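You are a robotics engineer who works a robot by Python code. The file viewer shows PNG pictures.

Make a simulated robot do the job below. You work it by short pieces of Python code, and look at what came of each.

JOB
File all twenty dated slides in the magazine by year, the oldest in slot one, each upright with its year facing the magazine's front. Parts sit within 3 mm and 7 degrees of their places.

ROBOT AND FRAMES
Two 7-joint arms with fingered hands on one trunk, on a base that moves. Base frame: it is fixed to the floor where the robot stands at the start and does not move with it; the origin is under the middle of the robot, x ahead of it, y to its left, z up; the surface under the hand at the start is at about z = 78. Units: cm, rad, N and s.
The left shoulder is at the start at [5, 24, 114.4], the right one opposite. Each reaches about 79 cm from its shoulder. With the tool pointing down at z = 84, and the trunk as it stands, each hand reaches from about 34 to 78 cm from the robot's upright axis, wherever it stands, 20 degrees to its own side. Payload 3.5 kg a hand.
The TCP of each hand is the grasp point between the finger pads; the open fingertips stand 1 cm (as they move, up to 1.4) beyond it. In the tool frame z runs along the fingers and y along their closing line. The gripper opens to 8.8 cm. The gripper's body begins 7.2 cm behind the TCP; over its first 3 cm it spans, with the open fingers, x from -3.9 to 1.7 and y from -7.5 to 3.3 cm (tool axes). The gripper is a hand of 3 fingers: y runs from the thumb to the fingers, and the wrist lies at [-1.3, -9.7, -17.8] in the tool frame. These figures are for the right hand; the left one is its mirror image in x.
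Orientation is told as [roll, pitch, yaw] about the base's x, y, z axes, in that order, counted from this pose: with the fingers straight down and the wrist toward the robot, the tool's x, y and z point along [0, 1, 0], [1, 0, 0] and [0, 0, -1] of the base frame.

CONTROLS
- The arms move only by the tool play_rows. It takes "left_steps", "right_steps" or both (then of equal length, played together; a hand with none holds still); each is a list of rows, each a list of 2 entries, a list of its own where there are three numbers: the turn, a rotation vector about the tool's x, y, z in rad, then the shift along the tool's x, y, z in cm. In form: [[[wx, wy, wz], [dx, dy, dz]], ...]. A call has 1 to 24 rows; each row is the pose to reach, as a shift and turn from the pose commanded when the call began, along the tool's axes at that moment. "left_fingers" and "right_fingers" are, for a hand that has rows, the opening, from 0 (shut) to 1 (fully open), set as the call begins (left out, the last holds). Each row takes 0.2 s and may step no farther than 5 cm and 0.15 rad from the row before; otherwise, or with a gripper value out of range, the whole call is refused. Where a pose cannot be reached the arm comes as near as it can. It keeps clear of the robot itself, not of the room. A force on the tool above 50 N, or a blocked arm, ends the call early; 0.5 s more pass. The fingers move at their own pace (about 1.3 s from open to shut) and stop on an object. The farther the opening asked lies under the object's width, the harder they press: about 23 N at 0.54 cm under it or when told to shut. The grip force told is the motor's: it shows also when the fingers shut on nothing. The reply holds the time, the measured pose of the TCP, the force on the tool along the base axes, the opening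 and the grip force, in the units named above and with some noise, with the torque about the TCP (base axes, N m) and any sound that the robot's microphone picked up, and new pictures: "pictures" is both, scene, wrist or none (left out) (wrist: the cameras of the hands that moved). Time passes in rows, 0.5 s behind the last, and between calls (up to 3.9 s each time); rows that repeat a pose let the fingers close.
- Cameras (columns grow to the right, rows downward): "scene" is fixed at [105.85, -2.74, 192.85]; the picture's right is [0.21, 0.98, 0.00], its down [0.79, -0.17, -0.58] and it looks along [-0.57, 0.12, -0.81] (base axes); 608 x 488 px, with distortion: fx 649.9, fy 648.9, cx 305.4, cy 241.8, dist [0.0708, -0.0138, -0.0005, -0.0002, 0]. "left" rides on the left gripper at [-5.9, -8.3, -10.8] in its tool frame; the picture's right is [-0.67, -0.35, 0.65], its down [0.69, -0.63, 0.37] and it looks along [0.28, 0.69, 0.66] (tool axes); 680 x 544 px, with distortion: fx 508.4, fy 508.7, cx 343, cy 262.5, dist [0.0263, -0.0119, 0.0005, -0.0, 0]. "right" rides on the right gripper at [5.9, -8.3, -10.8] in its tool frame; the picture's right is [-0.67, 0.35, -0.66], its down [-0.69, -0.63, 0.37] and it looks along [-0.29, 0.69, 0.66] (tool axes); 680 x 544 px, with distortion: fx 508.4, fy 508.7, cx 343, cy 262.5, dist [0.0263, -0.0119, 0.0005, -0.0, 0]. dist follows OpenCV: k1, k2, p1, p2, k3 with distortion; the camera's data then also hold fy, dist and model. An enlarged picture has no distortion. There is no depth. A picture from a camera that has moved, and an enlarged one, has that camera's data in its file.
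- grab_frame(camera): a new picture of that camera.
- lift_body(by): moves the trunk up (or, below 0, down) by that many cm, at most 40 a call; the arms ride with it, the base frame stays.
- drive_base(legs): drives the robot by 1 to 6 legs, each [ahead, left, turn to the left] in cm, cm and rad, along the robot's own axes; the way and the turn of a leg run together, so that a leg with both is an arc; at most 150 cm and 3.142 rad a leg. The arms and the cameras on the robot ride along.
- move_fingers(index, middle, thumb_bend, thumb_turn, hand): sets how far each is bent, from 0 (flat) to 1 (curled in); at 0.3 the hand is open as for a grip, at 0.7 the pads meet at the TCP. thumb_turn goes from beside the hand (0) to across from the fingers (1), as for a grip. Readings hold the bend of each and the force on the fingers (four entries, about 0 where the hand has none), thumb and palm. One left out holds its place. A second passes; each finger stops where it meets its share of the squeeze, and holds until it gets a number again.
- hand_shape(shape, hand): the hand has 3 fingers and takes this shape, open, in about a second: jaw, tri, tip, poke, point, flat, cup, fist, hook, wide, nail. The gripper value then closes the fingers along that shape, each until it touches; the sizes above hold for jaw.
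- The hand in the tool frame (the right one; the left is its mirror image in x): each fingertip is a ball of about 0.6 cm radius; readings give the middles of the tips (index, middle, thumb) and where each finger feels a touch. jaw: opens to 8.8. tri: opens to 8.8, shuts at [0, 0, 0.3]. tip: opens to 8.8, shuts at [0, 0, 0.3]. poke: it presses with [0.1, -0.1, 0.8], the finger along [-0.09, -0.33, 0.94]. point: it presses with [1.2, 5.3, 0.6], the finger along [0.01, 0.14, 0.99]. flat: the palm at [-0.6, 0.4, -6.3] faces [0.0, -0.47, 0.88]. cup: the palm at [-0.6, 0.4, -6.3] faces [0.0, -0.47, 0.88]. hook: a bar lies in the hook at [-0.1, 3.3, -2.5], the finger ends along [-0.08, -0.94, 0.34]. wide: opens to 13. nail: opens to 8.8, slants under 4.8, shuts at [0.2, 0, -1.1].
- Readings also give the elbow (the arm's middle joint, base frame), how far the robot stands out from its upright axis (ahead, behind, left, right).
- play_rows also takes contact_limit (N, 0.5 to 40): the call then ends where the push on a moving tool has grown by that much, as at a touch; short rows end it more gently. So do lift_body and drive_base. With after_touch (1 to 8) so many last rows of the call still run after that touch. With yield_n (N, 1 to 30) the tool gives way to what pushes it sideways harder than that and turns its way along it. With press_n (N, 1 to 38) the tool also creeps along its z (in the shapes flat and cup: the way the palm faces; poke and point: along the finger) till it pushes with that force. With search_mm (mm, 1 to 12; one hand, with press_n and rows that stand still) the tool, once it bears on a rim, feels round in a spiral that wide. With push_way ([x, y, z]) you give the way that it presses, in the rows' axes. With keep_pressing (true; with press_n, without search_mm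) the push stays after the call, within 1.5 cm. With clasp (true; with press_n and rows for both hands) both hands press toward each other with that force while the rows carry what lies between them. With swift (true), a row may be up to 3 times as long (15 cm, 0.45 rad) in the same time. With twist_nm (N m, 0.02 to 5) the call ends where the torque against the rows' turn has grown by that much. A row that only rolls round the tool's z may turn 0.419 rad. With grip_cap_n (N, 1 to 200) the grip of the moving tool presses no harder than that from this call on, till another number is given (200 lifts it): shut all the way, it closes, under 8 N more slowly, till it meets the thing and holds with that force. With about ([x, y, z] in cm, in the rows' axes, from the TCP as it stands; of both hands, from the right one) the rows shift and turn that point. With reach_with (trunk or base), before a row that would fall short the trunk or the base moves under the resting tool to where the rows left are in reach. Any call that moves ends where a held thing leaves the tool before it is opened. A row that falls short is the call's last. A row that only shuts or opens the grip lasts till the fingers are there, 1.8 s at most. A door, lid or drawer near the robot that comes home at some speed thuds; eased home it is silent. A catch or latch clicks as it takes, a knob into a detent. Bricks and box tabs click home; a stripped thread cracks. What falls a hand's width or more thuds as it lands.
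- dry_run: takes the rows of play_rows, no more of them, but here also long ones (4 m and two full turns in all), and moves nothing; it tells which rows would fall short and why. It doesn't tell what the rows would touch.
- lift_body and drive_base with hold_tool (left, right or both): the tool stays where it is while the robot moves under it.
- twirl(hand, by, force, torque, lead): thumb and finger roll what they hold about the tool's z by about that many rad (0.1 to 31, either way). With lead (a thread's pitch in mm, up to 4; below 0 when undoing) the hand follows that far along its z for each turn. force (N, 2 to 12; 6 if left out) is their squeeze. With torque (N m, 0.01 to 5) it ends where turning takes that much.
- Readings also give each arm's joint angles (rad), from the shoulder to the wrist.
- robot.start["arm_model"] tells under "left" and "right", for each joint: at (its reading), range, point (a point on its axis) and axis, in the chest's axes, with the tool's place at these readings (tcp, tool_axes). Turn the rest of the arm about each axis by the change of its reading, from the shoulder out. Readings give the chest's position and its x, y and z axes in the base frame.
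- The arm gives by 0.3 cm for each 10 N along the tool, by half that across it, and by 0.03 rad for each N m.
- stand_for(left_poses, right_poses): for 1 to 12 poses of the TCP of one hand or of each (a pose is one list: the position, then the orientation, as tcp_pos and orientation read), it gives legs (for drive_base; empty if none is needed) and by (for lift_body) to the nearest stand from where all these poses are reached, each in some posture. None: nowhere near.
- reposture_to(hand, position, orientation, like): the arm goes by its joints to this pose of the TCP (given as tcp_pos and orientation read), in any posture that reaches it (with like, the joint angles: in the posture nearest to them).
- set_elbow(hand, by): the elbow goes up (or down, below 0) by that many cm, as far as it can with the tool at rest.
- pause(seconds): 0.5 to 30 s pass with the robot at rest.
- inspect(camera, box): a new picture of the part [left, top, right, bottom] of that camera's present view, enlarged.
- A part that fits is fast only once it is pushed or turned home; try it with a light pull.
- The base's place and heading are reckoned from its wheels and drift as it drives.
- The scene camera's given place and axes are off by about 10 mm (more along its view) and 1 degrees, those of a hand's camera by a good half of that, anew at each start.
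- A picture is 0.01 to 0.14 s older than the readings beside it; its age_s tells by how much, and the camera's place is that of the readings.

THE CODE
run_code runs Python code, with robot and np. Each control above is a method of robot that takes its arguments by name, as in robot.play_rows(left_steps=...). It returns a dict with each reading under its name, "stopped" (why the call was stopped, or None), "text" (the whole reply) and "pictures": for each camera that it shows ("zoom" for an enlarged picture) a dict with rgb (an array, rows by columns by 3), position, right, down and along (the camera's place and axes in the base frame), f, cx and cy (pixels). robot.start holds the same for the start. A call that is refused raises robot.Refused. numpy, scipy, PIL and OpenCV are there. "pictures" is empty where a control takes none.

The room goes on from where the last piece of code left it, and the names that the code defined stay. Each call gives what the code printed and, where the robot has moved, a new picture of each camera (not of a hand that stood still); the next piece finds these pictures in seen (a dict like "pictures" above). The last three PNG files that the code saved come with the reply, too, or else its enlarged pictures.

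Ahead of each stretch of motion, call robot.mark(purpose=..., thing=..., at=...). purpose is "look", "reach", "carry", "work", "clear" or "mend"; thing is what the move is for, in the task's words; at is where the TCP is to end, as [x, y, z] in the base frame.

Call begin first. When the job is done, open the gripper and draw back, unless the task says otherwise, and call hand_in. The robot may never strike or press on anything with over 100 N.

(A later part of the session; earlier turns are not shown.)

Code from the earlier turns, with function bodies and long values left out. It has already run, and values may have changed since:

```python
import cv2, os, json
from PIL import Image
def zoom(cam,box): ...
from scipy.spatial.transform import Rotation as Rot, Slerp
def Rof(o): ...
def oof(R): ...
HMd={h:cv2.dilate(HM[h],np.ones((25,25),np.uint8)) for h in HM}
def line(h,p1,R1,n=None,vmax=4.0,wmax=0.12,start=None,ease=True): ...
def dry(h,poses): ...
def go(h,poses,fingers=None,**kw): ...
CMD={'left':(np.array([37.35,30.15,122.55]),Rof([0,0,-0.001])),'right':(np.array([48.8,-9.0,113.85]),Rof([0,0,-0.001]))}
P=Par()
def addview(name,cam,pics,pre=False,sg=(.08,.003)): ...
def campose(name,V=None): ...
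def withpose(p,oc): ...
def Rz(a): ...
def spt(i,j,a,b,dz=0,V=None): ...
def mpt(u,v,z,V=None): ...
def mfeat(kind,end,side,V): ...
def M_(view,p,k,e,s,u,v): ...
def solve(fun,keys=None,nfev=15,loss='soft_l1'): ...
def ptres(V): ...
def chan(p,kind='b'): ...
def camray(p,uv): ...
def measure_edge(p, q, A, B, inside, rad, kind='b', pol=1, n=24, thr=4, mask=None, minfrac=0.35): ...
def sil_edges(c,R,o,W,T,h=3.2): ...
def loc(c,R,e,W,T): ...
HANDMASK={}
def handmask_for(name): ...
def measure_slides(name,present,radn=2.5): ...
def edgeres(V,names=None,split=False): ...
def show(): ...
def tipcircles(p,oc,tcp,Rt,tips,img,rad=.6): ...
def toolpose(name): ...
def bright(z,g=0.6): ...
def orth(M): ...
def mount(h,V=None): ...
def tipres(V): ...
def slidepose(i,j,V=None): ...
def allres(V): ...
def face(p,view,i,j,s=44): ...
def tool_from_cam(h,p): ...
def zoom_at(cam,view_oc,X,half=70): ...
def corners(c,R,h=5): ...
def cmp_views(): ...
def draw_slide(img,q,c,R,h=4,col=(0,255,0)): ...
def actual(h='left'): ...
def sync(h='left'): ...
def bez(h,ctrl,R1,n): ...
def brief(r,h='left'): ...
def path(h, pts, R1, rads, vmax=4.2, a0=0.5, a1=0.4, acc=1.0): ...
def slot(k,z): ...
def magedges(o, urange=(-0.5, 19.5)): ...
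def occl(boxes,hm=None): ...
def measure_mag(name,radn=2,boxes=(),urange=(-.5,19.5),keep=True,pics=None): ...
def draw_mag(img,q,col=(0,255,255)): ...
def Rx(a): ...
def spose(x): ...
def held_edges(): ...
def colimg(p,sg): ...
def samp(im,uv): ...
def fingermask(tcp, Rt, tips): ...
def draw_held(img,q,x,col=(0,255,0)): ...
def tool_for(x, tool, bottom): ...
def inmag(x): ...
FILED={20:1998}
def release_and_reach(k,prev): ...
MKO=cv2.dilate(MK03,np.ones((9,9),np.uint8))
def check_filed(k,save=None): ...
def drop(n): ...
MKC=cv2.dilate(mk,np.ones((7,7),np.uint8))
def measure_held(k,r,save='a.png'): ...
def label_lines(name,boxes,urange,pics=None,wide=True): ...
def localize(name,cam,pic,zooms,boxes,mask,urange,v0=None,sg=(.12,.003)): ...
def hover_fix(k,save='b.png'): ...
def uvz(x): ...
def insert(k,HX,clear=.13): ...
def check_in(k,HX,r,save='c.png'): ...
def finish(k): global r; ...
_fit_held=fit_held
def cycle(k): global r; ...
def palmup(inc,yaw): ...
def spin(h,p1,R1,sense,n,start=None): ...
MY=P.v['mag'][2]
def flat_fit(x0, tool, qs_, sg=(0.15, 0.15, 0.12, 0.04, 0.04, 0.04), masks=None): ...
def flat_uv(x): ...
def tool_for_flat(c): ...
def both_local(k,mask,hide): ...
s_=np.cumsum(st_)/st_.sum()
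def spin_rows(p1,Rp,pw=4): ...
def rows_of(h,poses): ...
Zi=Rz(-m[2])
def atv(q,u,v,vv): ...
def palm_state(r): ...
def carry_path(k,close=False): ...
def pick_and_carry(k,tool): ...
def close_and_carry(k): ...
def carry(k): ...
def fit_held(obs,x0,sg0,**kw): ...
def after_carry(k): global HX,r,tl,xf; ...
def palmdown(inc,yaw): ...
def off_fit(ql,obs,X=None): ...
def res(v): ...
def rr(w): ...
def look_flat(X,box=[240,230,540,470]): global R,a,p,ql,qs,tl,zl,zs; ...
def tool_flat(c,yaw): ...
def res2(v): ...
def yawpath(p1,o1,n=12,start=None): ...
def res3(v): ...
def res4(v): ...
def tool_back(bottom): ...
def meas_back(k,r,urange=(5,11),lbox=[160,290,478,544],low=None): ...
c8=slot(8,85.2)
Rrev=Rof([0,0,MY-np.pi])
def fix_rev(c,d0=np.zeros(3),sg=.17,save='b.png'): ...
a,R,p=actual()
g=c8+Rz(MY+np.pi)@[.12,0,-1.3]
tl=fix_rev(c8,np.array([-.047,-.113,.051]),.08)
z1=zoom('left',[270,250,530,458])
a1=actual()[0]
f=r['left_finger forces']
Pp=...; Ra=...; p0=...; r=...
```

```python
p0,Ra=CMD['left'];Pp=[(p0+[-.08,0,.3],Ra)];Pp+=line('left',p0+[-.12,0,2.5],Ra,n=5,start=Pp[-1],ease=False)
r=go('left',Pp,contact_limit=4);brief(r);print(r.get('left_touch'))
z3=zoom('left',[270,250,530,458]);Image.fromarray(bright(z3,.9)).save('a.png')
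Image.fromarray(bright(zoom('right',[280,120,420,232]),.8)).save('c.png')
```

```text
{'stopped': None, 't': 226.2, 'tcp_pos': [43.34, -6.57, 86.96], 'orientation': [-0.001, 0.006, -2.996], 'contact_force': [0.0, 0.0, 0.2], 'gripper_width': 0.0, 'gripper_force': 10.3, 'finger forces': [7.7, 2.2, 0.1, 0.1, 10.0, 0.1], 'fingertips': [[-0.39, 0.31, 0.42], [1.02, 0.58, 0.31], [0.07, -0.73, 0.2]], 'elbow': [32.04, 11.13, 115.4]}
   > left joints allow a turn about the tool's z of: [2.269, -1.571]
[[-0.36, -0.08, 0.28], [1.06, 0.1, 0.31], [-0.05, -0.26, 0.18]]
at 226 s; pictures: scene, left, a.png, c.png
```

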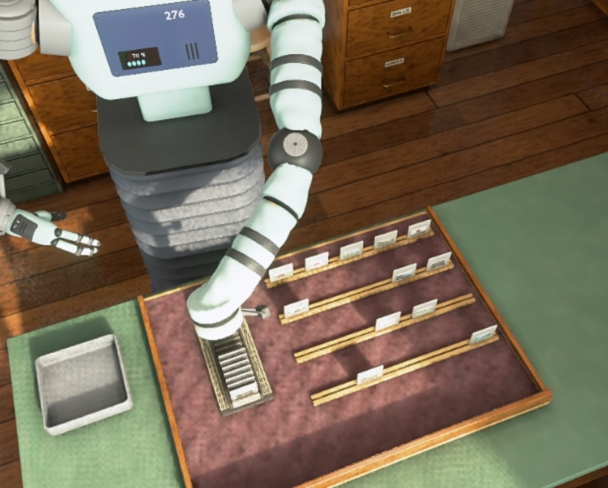

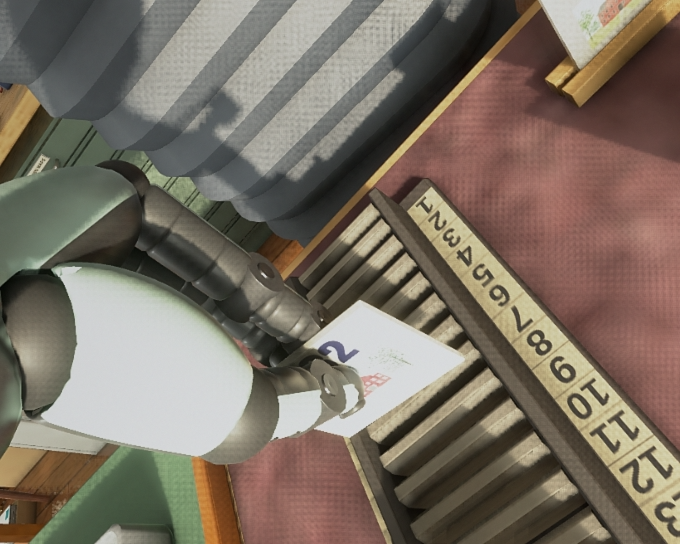

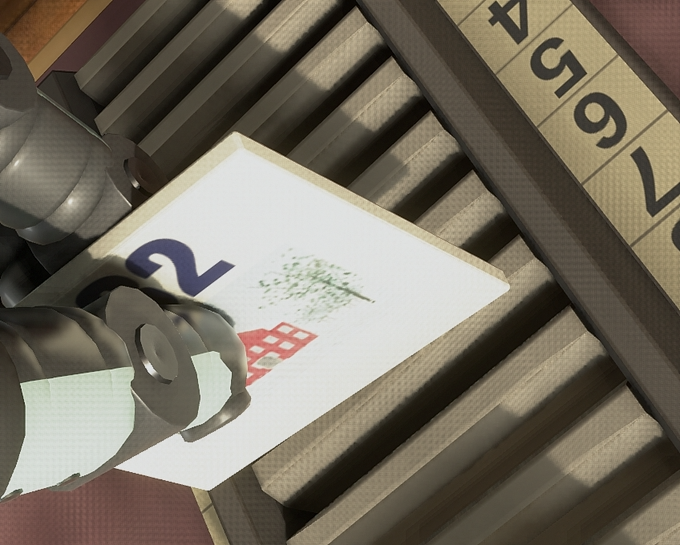

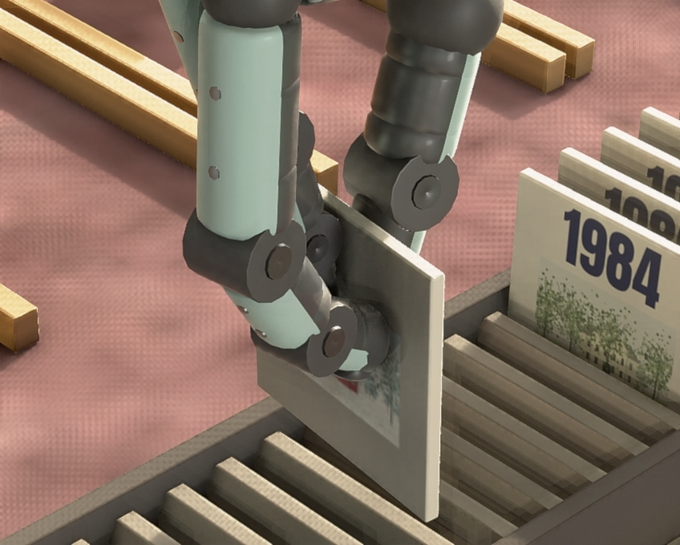

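```python
a,R,p=actual();CMD['left']=(a+[.05,-.08,0],R);p0,Ra=CMD['left'];o0=np.array(oof(Ra));o1=np.array([0,-.06,MY]);hov=slot(9,87.0)+Rz(MY)@[.1,.05,0]
Pp=[(p0+(hov-p0)*s+[0,0,.5*np.sin(np.pi*s)],Rof(o0+(o1-o0)*s)) for s in s_]
print(max(np.linalg.norm(Rot.from_matrix(A[1].T@B[1]).as_rotvec()) for A,B in zip(Pp,Pp[1:])))
t=dry('left',Pp);print(t)
def measure2(k,r,top,save='a.png',dz=.12):
    a,R,p=actual();tips=np.array(r['left_fingertips']);Rg=Rz(MY)
    yc=((tips[0,1]+tips[1,1])/2+tips[2,1]+.07)/2;dy=(tips[0,1]-tips[1,1])/(tips[1,0]-tips[0,0])
    c0=a+R@[0,yc,top];o=oof(R)
    boxes=[(c0,Rg)]+[(slot(m,85.2),Rg) for m in FILED if m<=k+3]
    zl=zoom('left',[275,280,555,504]);zl2=zoom('left',[380,304,680,544])
    n=localize('Lh','left',p,[zl2],boxes,MKC,(k-8,k+.5),sg=(.1,.003));tool=toolpose('Lh');a,Rt=tool
    pr=robot.grab_frame(camera='right')['pictures']['right'];addview('Rh','right',[pr]);P.v['v_Rh']=P.v['v_R6'].copy()
    zr=zoom_at('right',campose('Rh'),corners(c0,Rg,7.5))
    n2=localize('Rh','right',pr,[zr],boxes,HMd['right'],(-.5,k-.5),P.v['v_R6'],sg=(.05,.002))
    ql=withpose(zl,campose('Lh'));qr=withpose(zr,campose('Rh'));fm=fingermask(a,Rt,tips);hr=handmask_for('Rh')
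    obs=[(zl,ql,handmask_for('Lh')),(zr,qr,lambda q,X:fm(q,X)|hr(q,X))]
    F=[]
    for s,tilt in enumerate((.02,.07,.12,.07)):
        x0=np.r_[a+Rt@[0,yc+tilt*(.25-top),top],0,o[1]+tilt,o[2]+dy*(1 if s==3 else .5)]
        F.append(_fit_held(obs,x0,[.1,.13,dz,.025,.045,.05],seed=s,N=700,it=10))
    x,scv=max(F,key=lambda f:f[1])
    ims=[]
    for p_,q,_ in obs:
        im=bright(p_,.8);draw_held(im,q,x);ims.append(cv2.resize(im,(680,544)))
    im=bright(zl2,.7);draw_mag(im,withpose(zl2,campose('Lh')));ims.append(cv2.resize(im,(680,544)))
    Image.fromarray(cv2.resize(np.hstack(ims),None,fx=.75,fy=.75,interpolation=cv2.INTER_AREA)).save(save)
    print('edges',n,n2,'vL',P.v['v_Lh'],'top in tool',Rt.T@(x[:3]-a))
    for f in sorted(F,key=lambda f:-f[1]):print('  ',round(f[1]),inmag(f[0]))
    drop('Lh');drop('Rh');return x,tool,tips
if 'every row' in t:
    r=go('left',Pp);brief(r);print(r.get('left_touch'),r['left_joint angles'])
    HX=measure2(9,r,-1.4)
```

```text
0.14038176987877113
every row is in reach
left fingertips at the last pose, as now bent (base frame): [[45.2, -6.6, 86.5], [45.2, -5.1, 86.7], [44.1, -6.2, 86.7]]
{'stopped': None, 't': 231.4, 'tcp_pos': [44.69, -6.16, 87.07], 'orientation': [0.004, -0.055, 0.145], 'contact_force': [-0.1, 0.2, -0.3], 'gripper_width': 0.0, 'gripper_force': 10.2, 'finger forces': [7.9, 2.2, 0.1, 0.0, 10.1, 0.1], 'fingertips': [[-0.39, 0.31, 0.42], [0.98, 0.61, 0.28], [0.0, -0.65, 0.22]], 'elbow': [22.12, 19.81, 102.96]}
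   > left joints allow a turn about the tool's z of: [1.396, -0.698]
[[-0.4, -0.03, 0.3], [0.94, 0.21, 0.21], [0.04, -0.25, 0.26]] [0.614, 0.255, -1.03, 1.674, 0.536, -1.871, 1.923]
edges (36, 10, 0.77) (14, 0, 0.86) vL [ 0.073 -0.203 -0.035  0.008 -0.001 -0.   ] top in tool [-0.11  -0.102 -1.49 ]
   660 slot 9 du -0.19 dv 0.11 zb 83.45 roll/tilt/yaw deg [ 1.5 -1.1 -8.1]
   658 slot 9 du -0.19 dv 0.11 zb 83.44 roll/tilt/yaw deg [ 1.5 -1.1 -8.1]
   656 slot 9 du -0.19 dv 0.11 zb 83.44 roll/tilt/yaw deg [ 1.5 -1.1 -8.1]
   652 slot 9 du -0.19 dv 0.11 zb 83.44 roll/tilt/yaw deg [ 1.5 -1.  -8.1]
at 231 s; pictures: scene, left, a.png
```

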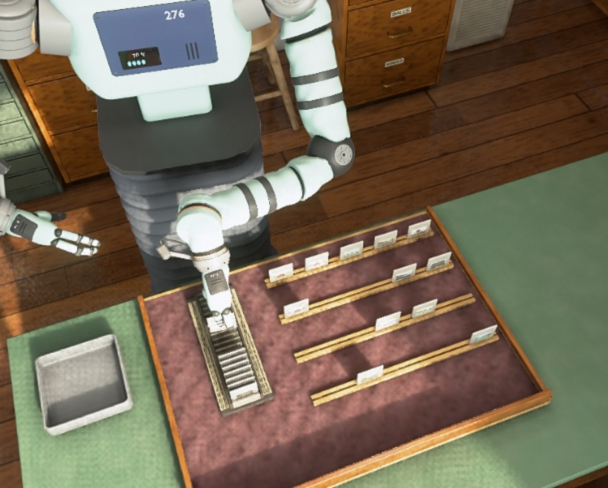

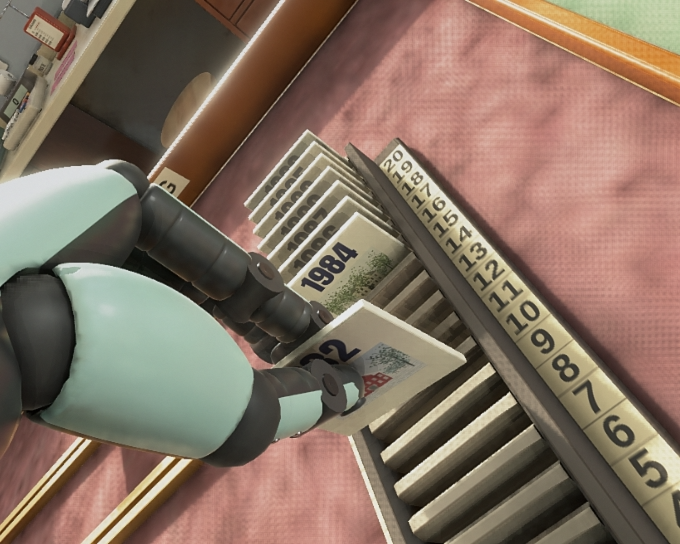

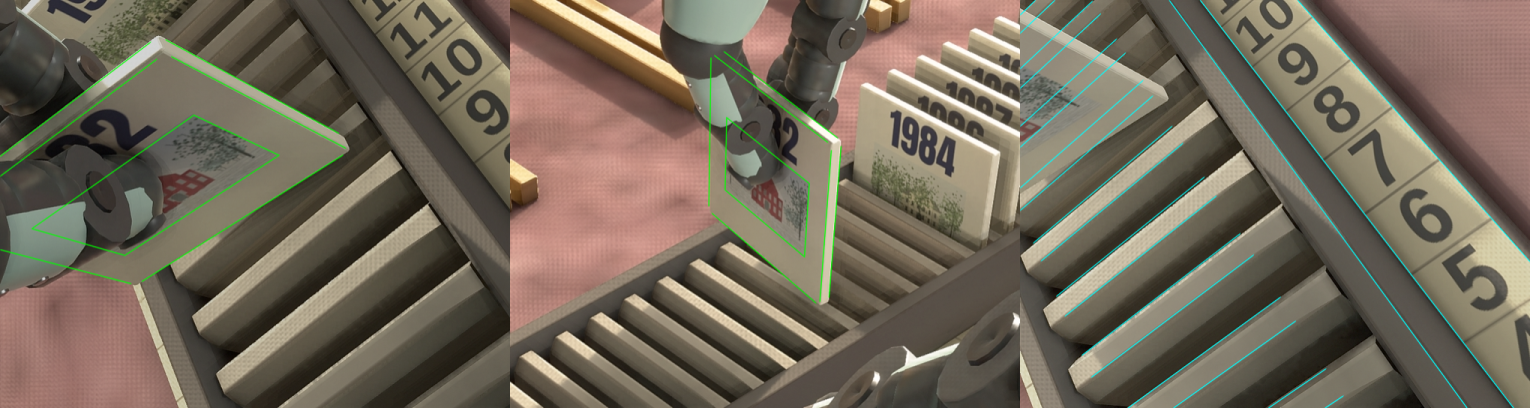

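```python
x,tool,tips=HX;CMD['left']=tool
p1,R1=tool_for(x,tool,slot(9,82.75));p2,_=tool_for(x,tool,slot(9,80.45))
Pp=line('left',p1,R1,n=2,ease=False);Pp+=line('left',p2,R1,n=5,start=Pp[-1],ease=False)
robot.mark(purpose='mend',thing='slide 1982: set in slot 9 to shorten the grip',at=p2.tolist())
r=go('left',Pp,contact_limit=2.5);brief(r)
c9=slot(9,85.2);Rstd=Rof([0,0,MY])
def fix_top(c,yaw,d0=np.zeros(3),sg=.12,zmin=82.9,save='b.png',mask=None):
    a,R,p=actual();addview('La','left',[p],sg=(.06,.003));HANDMASK['La']=MKO if mask is None else mask
    zl=zoom('left',[270,280,530,488]);hm=handmask_for('La');ql=withpose(zl,campose('La'));tool=toolpose('La');Z=Rz(yaw)
    F=[_fit_held([(zl,ql,lambda q,X:hm(q,X)|(X[:,2]<zmin))],np.r_[c-d0+Z@e,0,0,yaw],[sg,sg,sg,.006,.006,.006],seed=s,N=500) for s,e in enumerate(([0,0,0],[-.12,0,-.05],[.12,0,.05]))]
    x,scv=max(F,key=lambda f:f[1]);d=c-x[:3]
    im=bright(zl,.9);draw_held(im,ql,x);Image.fromarray(im).save(save);drop('La')
    print('d',d,[((c-f[0][:3]).round(2).tolist(),round(f[1])) for f in F],'tcp-slide',Z.T@(tool[0]+d-c));return (tool[0]+d,tool[1])
if not r['stopped']:
    Pp=[CMD['left']]*2;Pp+=line('left',c9+Rz(MY)@[.12,0,-.55],Rstd,n=4,start=Pp[-1])
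    r=go('left',Pp,fingers=0.3);brief(r)
    tl=fix_top(c9,MY,np.array([.07,-.15,0]))
```

```text
{'stopped': None, 't': 233.7, 'tcp_pos': [44.99, -6.23, 83.96], 'orientation': [-0.022, -0.036, 0.287], 'contact_force': [0.6, 0.0, 0.1], 'gripper_width': 0.0, 'gripper_force': 9.5, 'finger forces': [7.9, 2.4, 0.0, 0.0, 10.3, 0.1], 'fingertips': [[-0.39, 0.31, 0.42], [0.98, 0.61, 0.28], [0.0, -0.65, 0.22]], 'elbow': [21.36, 18.21, 102.04]}
   > left joints allow a turn about the tool's z of: [1.571, -0.524]
{'stopped': None, 't': 236.4, 'tcp_pos': [45.17, -6.34, 84.61], 'orientation': [-0.011, -0.001, 0.142], 'contact_force': [0.3, -0.1, 0.2], 'gripper_width': 2.66, 'gripper_force': 0.1, 'finger forces': [0.1, 0.0, 0.0, 0.0, 0.0, 0.1], 'fingertips': [[-0.54, 1.94, 0.29], [0.91, 1.86, 0.25], [0.03, -1.98, 0.08]], 'elbow': [22.76, 19.9, 103.2]}
   > left joints allow a turn about the tool's z of: [1.222, -0.698]
d [-0.123 -0.088  0.019] [([-0.11, -0.08, 0.01], 156), ([-0.1, -0.07, -0.01], 152), ([-0.12, -0.09, 0.02], 158)] tcp-slide [ 0.247 -0.072 -0.498]
at 236 s; pictures: scene, left, b.png
```

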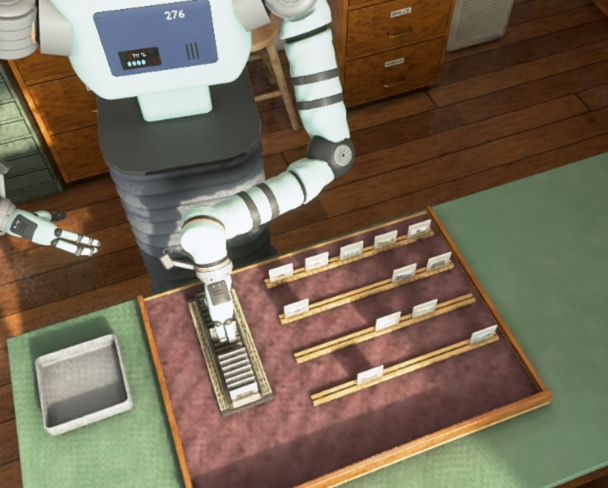

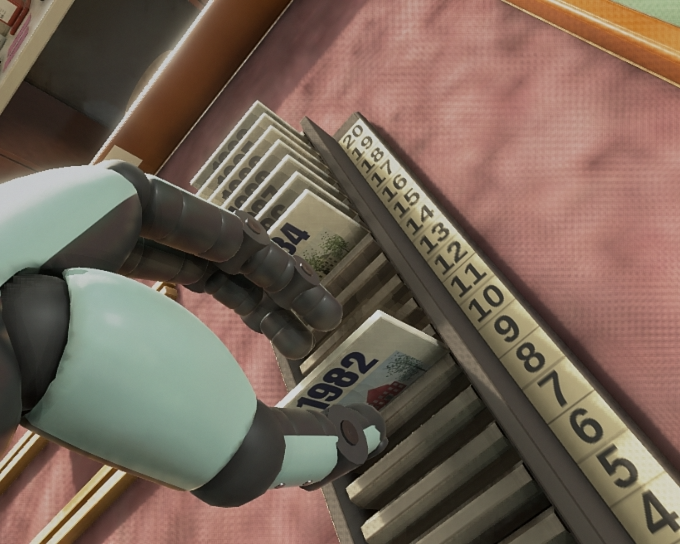

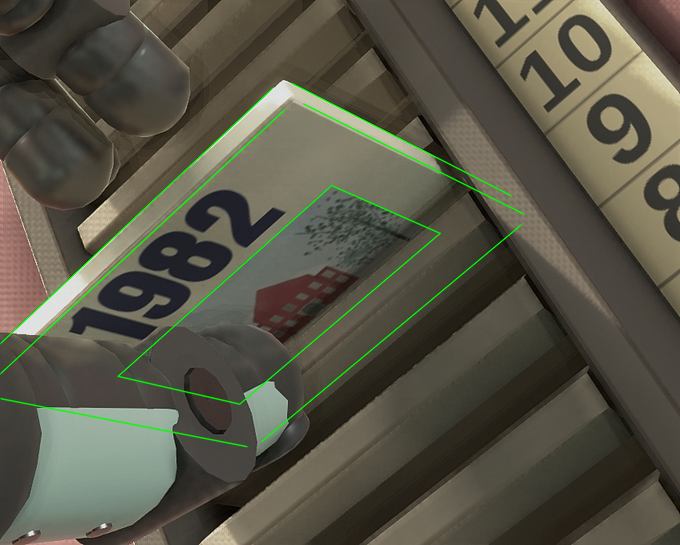

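```python
CMD['left']=tl;g=c9+Rz(MY)@[.13,-.03,-.55]
r=go('left',[(g,Rstd)]*3,fingers=0.0,grip_cap_n=10);brief(r);print(r.get('left_touch'));print(r['left_mean force'] if 'left_mean force' in r else [l for l in r['text'].split('\n') if 'mean' in l])
ims=[bright(zoom('left',[300,280,480,424]),.9)];A=[actual()[0]]
f=r['left_finger forces']
if not r['stopped'] and min(f[0],f[1])>.8 and f[4]>3:
  robot.mark(purpose='carry',thing='slide 1982 to slot 13',at=slot(13,86.3).tolist())
  for st in range(2):
    p0,Ra=CMD['left'];Pp=line('left',p0+[0,0,.6],Ra,n=2,ease=False);Pp+=[Pp[-1]]*2
    r=go('left',Pp,contact_limit=3);brief(r);print(r.get('left_touch'));print([l for l in r['text'].split('\n') if 'left_mean' in l])
    ims.append(bright(zoom('left',[300,280,480,424]),.9));A.append(actual()[0])
    if r['stopped']:break
print([Zi@(x-A[0]) for x in A])
Image.fromarray(np.hstack(ims)).save('a.png')
```

```text
{'stopped': None, 't': 237.4, 'tcp_pos': [44.99, -6.3, 84.69], 'orientation': [-0.001, -0.003, 0.151], 'contact_force': [0.3, 0.1, 0.2], 'gripper_width': 0.55, 'gripper_force': 0.0, 'finger forces': [0.0, 0.1, 0.0, 0.0, 0.0, 0.1], 'fingertips': [[-0.54, 0.71, 0.42], [0.89, 0.88, 0.3], [-0.03, -1.0, 0.31]], 'elbow': [22.71, 19.61, 103.28]}
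   > left joints allow a turn about the tool's z of: [1.396, -0.698]
None
[0.04, -0.45, -0.19]
[array([0., 0., 0.])]
at 237 s; pictures: scene, left, a.png
```

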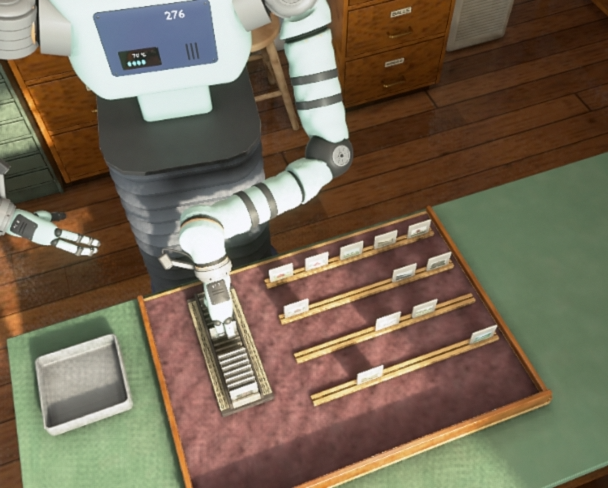

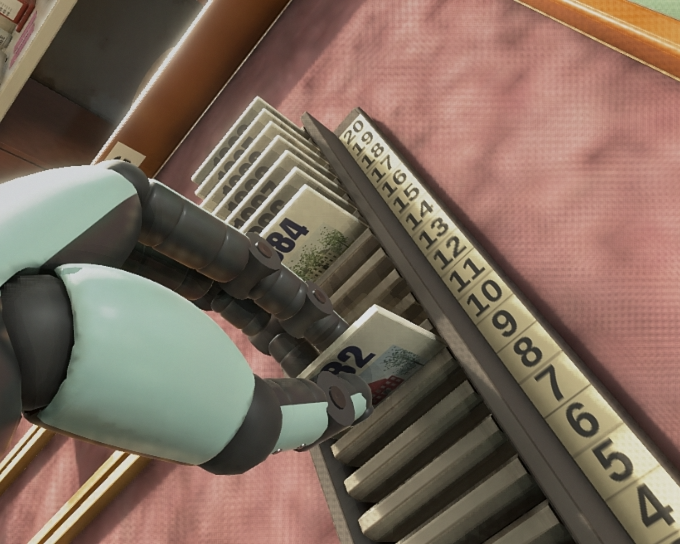

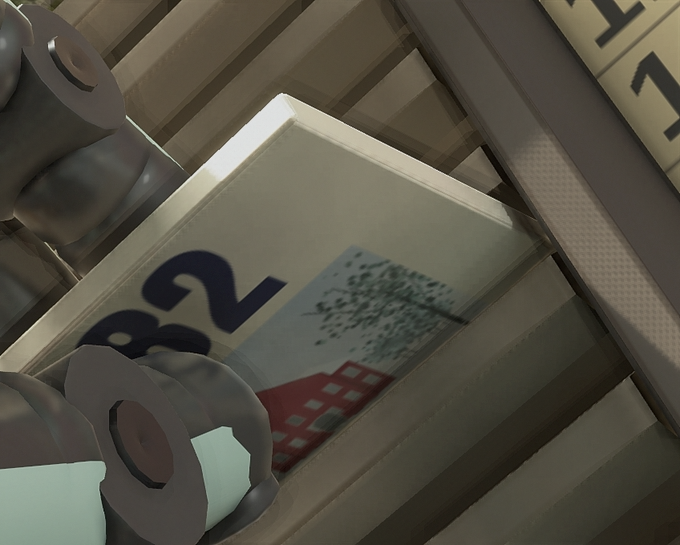

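```python
r=go('left',[CMD['left']]*2);brief(r);print(r.get('left_touch'),r.get('left_mean force'))
ims=[bright(zoom('left',[300,280,480,424]),.9)];A=[actual()[0]]
f=r['left_finger forces']
if not r['stopped'] and min(f[0],f[1])>.8 and f[4]>3:
  robot.mark(purpose='carry',thing='slide 1982 to slot 13',at=slot(13,86.3).tolist())
  for st in range(2):
    p0,Ra=CMD['left'];Pp=line('left',p0+[0,0,.6],Ra,n=2,ease=False);Pp+=[Pp[-1]]*2
    r=go('left',Pp,contact_limit=3);brief(r);print(r.get('left_touch'),r.get('left_mean force'))
    ims.append(bright(zoom('left',[300,280,480,424]),.9));A.append(actual()[0])
    if r['stopped']:break
print([Zi@(x-A[0]) for x in A])
Image.fromarray(np.hstack(ims)).save('a.png')
```

```text
{'stopped': None, 't': 238.3, 'tcp_pos': [45.03, -6.26, 84.65], 'orientation': [-0.001, -0.004, 0.151], 'contact_force': [0.6, 0.4, 0.6], 'gripper_width': 0.02, 'gripper_force': 10.1, 'finger forces': [6.6, 2.4, 0.0, 0.0, 8.7, 0.0], 'fingertips': [[-0.55, 0.39, 0.39], [0.9, 0.46, 0.29], [-0.03, -0.77, 0.3]], 'elbow': [22.71, 19.61, 103.28]}
   > left joints allow a turn about the tool's z of: [1.396, -0.698]
[[-0.55, 0.02, 0.46], [0.88, 0.09, 0.29], [0.01, -0.29, 0.16]] [0.3, 0.23, 0.51]
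{'stopped': None, 't': 239.2, 'tcp_pos': [44.88, -6.36, 85.11], 'orientation': [-0.001, -0.003, 0.151], 'contact_force': [0.7, -0.3, -0.1], 'gripper_width': 0.08, 'gripper_force': 10.2, 'finger forces': [6.8, 2.4, 0.0, 0.1, 9.0, 0.1], 'fingertips': [[-0.55, 0.39, 0.39], [0.9, 0.47, 0.21], [-0.03, -0.77, 0.3]], 'elbow': [22.71, 19.61, 103.28]}
   > left joints allow a turn about the tool's z of: [1.396, -0.698]
[[-0.55, -0.04, 0.38], [0.96, 0.13, 0.25], [-0.07, -0.25, 0.16]] [0.08, -0.37, 0.45]
{'stopped': None, 't': 240.2, 'tcp_pos': [44.99, -6.45, 85.78], 'orientation': [-0.001, -0.004, 0.151], 'contact_force': [-0.2, 0.7, 0.3], 'gripper_width': 0.08, 'gripper_force': 9.8, 'finger forces': [6.7, 2.4, 0.0, 0.0, 8.9, 0.1], 'fingertips': [[-0.55, 0.39, 0.39], [0.9, 0.47, 0.21], [-0.03, -0.77, 0.3]], 'elbow': [22.71, 19.61, 103.28]}
   > left joints allow a turn about the tool's z of: [1.396, -0.698]
[[-0.45, -0.01, 0.41], [0.88, 0.17, 0.16], [0.08, -0.27, 0.16]] [0.44, 0.25, 0.12]
[array([0., 0., 0.]), array([ 0.053, -0.013,  0.529]), array([ 0.295, -0.091,  1.156])]
at 240 s; pictures: scene, left
```

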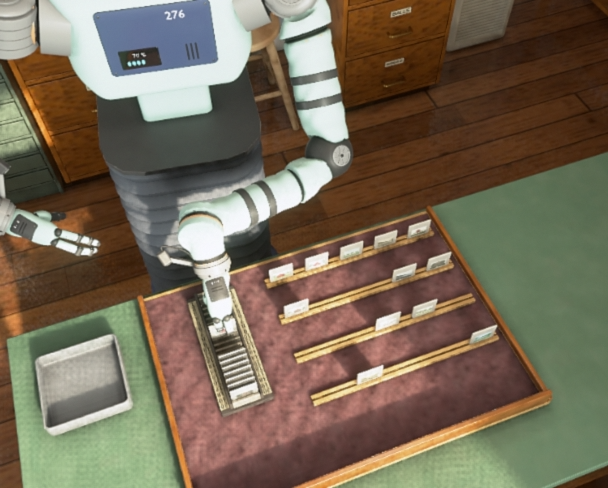

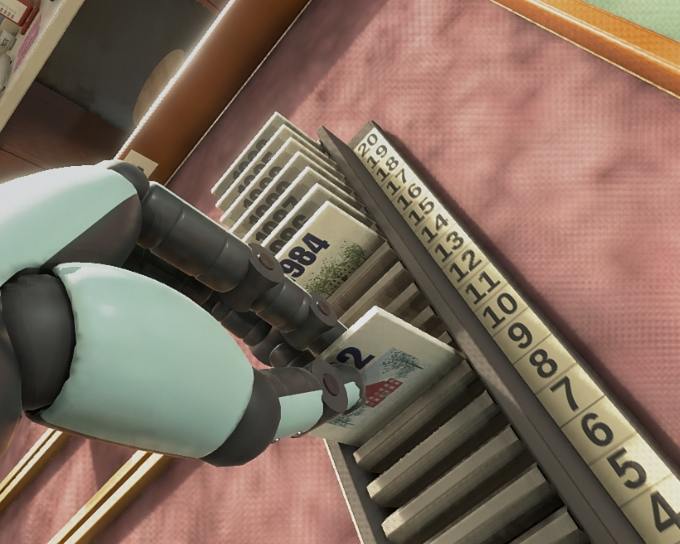

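```python
ims.append(bright(zoom('left',[300,280,480,424]),.9))
Image.fromarray(np.vstack([np.hstack(ims[:2]),np.hstack(ims[2:4])])).save('d.png')
```

```text
at 240 s; pictures: d.png
```

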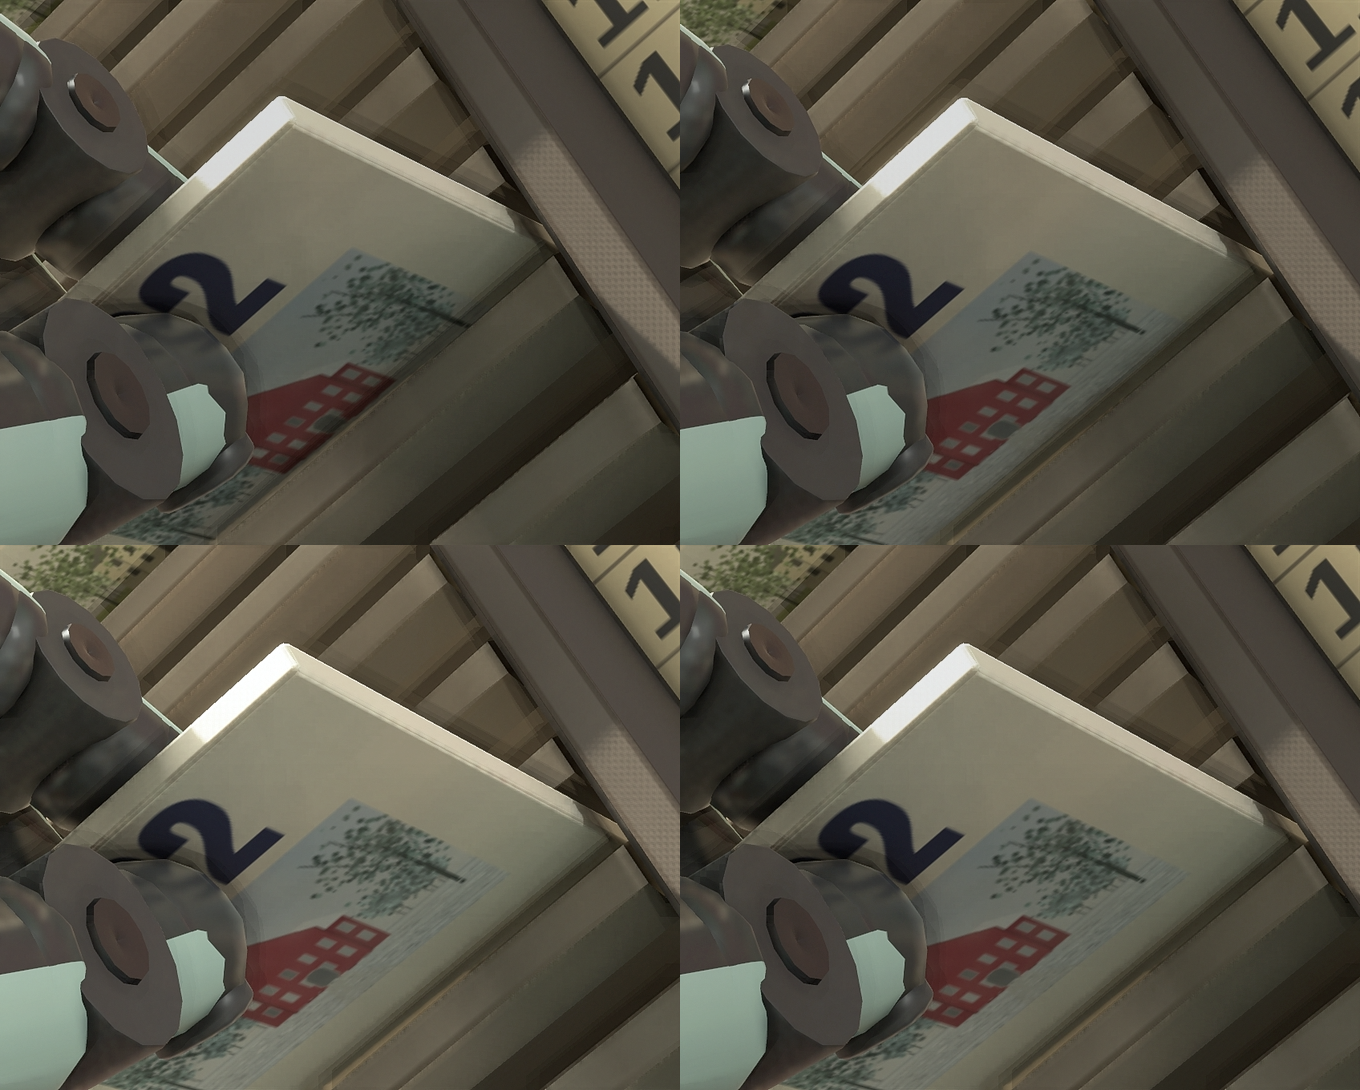

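```python
a,R,p=actual();p0,Ra=CMD['left'];hov=slot(13,87.5)+Rz(MY)@[.1,0,0]
Pp=path('left',[np.r_[p0[:2],87.6],hov],Rof([0,-.06,MY]),[(.6,1.0)],vmax=.9,a0=.45,acc=.3)
print(len(Pp),[round(oof(x[1])[1],3) for x in Pp])
r=go('left',Pp,contact_limit=3);brief(r);print(r.get('left_touch'))
if not r['stopped']: HX=measure2(13,r,-.55)
```

```text
8 [np.float64(0.0), np.float64(0.0), np.float64(-0.009), np.float64(-0.032), np.float64(-0.056), np.float64(-0.06), np.float64(-0.06), np.float64(-0.06)]
{'stopped': None, 't': 243.1, 'tcp_pos': [49.63, -5.55, 87.4], 'orientation': [-0.001, -0.053, 0.151], 'contact_force': [0.2, -0.2, 0.6], 'gripper_width': 0.05, 'gripper_force': 10.1, 'finger forces': [6.4, 2.6, 0.0, 0.0, 9.0, 0.1], 'fingertips': [[-0.55, 0.39, 0.39], [0.9, 0.47, 0.21], [-0.03, -0.77, 0.3]], 'elbow': [24.89, 19.56, 105.05]}
   > left joints allow a turn about the tool's z of: [1.222, -0.873]
[[-0.44, 0.05, 0.28], [0.91, 0.12, 0.29], [0.07, -0.25, 0.19]]
edges (29, 10, 0.73) (15, 0, 0.94) vL [-0.082 -0.112 -0.053  0.009 -0.     0.002] top in tool [ 0.019 -0.12  -0.734]
   744 slot 13 du -0.12 dv 0.17 zb 83.06 roll/tilt/yaw deg [ 1.1  0.1 -2.5]
   742 slot 13 du -0.12 dv 0.17 zb 83.06 roll/tilt/yaw deg [ 1.1  0.1 -2.5]
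   742 slot 13 du -0.12 dv 0.17 zb 83.06 roll/tilt/yaw deg [ 1.1  0.1 -2.5]
   740 slot 13 du -0.12 dv 0.17 zb 83.06 roll/tilt/yaw deg [ 1.1  0.1 -2.5]
at 243 s; pictures: scene, left, a.png
```

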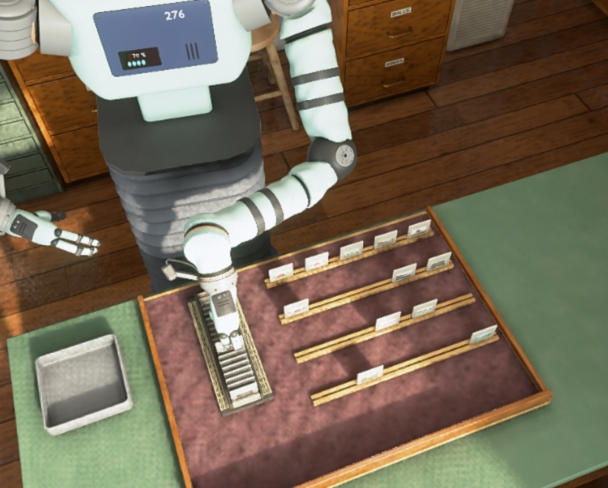

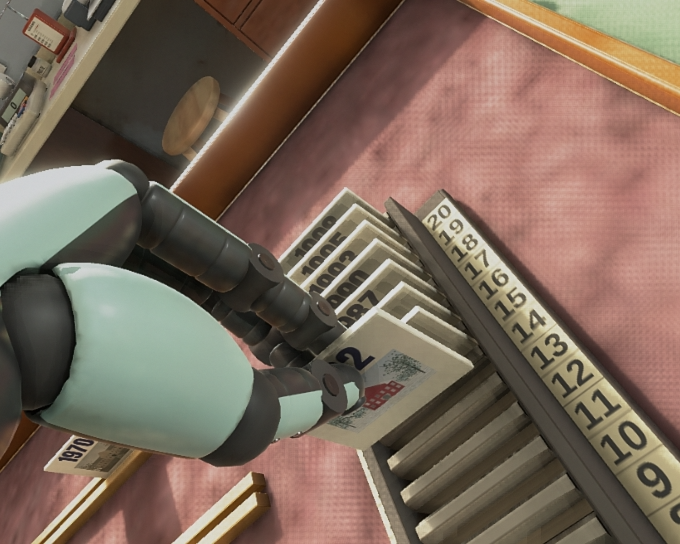

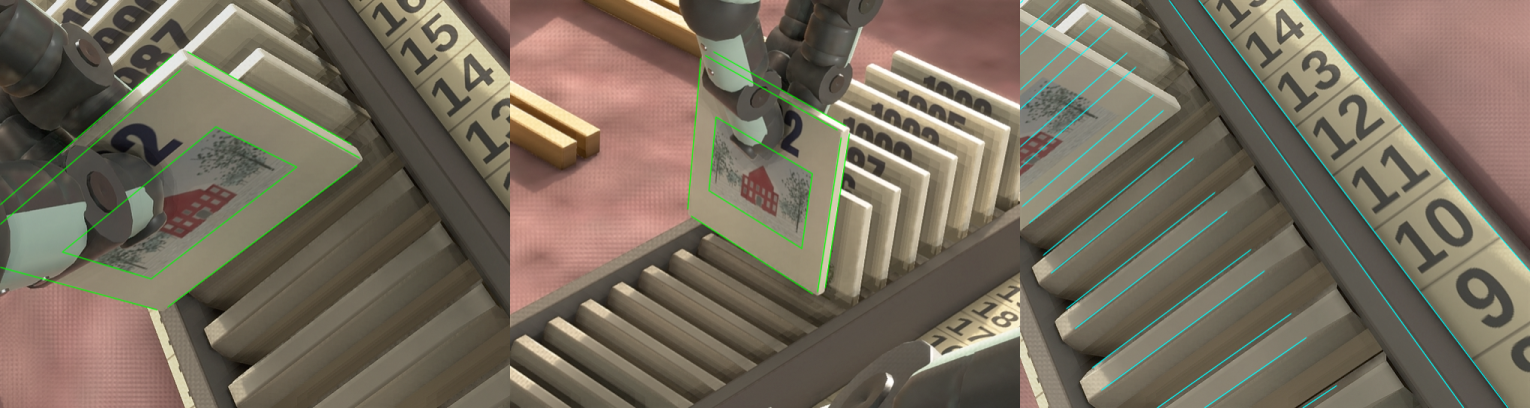

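```python
r,xf,tl,ok=insert(13,HX,clear=.04);brief(r);print(uvz(xf))
Image.fromarray(bright(zoom('right',[365,120,455,192]),.8)).save('d.png')
```

```text
aim bottom z 81.92 force [-0.2, -0.1, -0.7] [6.3, 2.4, 0.0, 0.1, 8.8, 0.0]
(29, 11, 0.74) (12, 0, 0.87) rigid: slot 13 du 0.06 dv -0.09 zb 81.98 roll/tilt/yaw deg [ 0.1 -0.5 -0.1] 
   fit: slot 13 du -0.00 dv -0.03 zb 81.98 roll/tilt/yaw deg [ 0.9 -0.1  0.5]
{'stopped': None, 't': 244.6, 'tcp_pos': [49.76, -5.64, 86.31], 'orientation': [-0.019, -0.063, 0.194], 'contact_force': [-0.2, -0.1, -0.7], 'gripper_width': 0.02, 'gripper_force': 10.1, 'finger forces': [6.3, 2.4, 0.0, 0.1, 8.8, 0.0], 'fingertips': [[-0.4, 0.38, 0.32], [0.97, 0.46, 0.2], [-0.03, -0.77, 0.3]], 'elbow': [24.69, 19.0, 104.68]}
   > left joints allow a turn about the tool's z of: [1.222, -0.873]
(array([14.425, -0.028, 81.981]), array([ 0.894, -0.069,  0.527]))
at 245 s; pictures: scene, left, c.png, d.png
```

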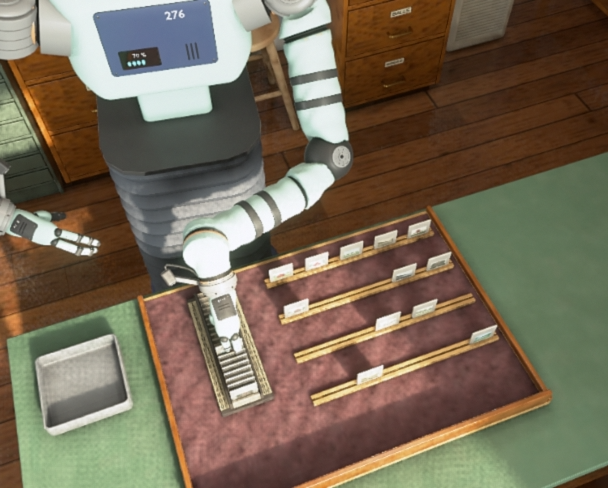

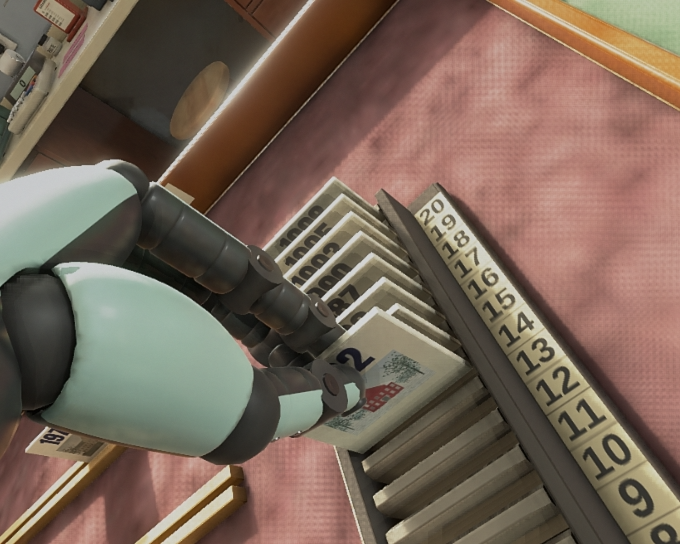

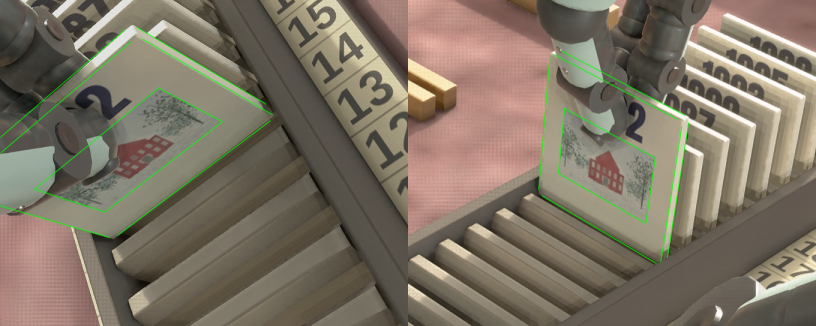

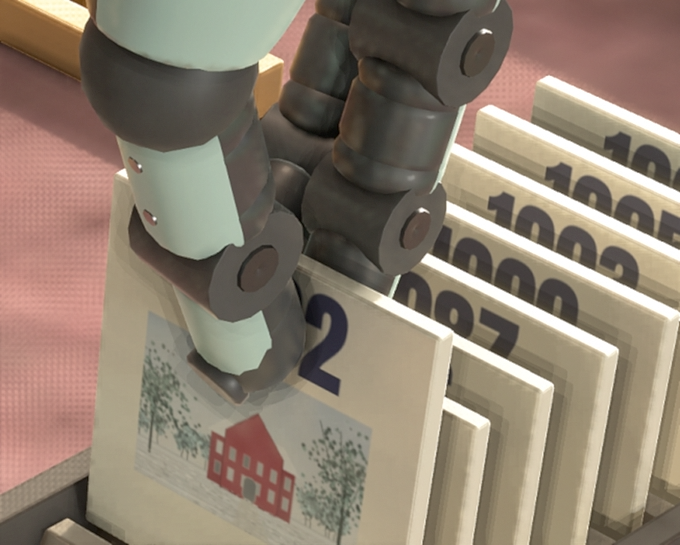

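```python
p0,Ra=CMD['left'];r=go('left',[(p0-[0,0,.17],Ra)],contact_limit=2);brief(r)
print(finish(13))
```

```text
{'stopped': None, 't': 245.1, 'tcp_pos': [49.92, -5.73, 86.22], 'orientation': [-0.019, -0.063, 0.194], 'contact_force': [-0.1, -0.1, 0.6], 'gripper_width': 0.02, 'gripper_force': 9.9, 'finger forces': [6.3, 2.4, 0.0, 0.0, 8.9, 0.1], 'fingertips': [[-0.42, 0.33, 0.43], [0.97, 0.46, 0.2], [-0.03, -0.77, 0.3]], 'elbow': [24.69, 19.0, 104.68]}
   > left joints allow a turn about the tool's z of: [1.222, -0.873]
t 250.7 None elbow [19.88, 40.2, 115.41] q [0.637, 1.058, -0.873, 1.056, 1.297, -0.644, 0.51] []
SEATED 1982 slot 13 du 0.01 dv -0.02 zb 80.17 roll/tilt/yaw deg [-0.4 -0.  -0.6]
True
at 251 s; pictures: scene, left, d.png
```

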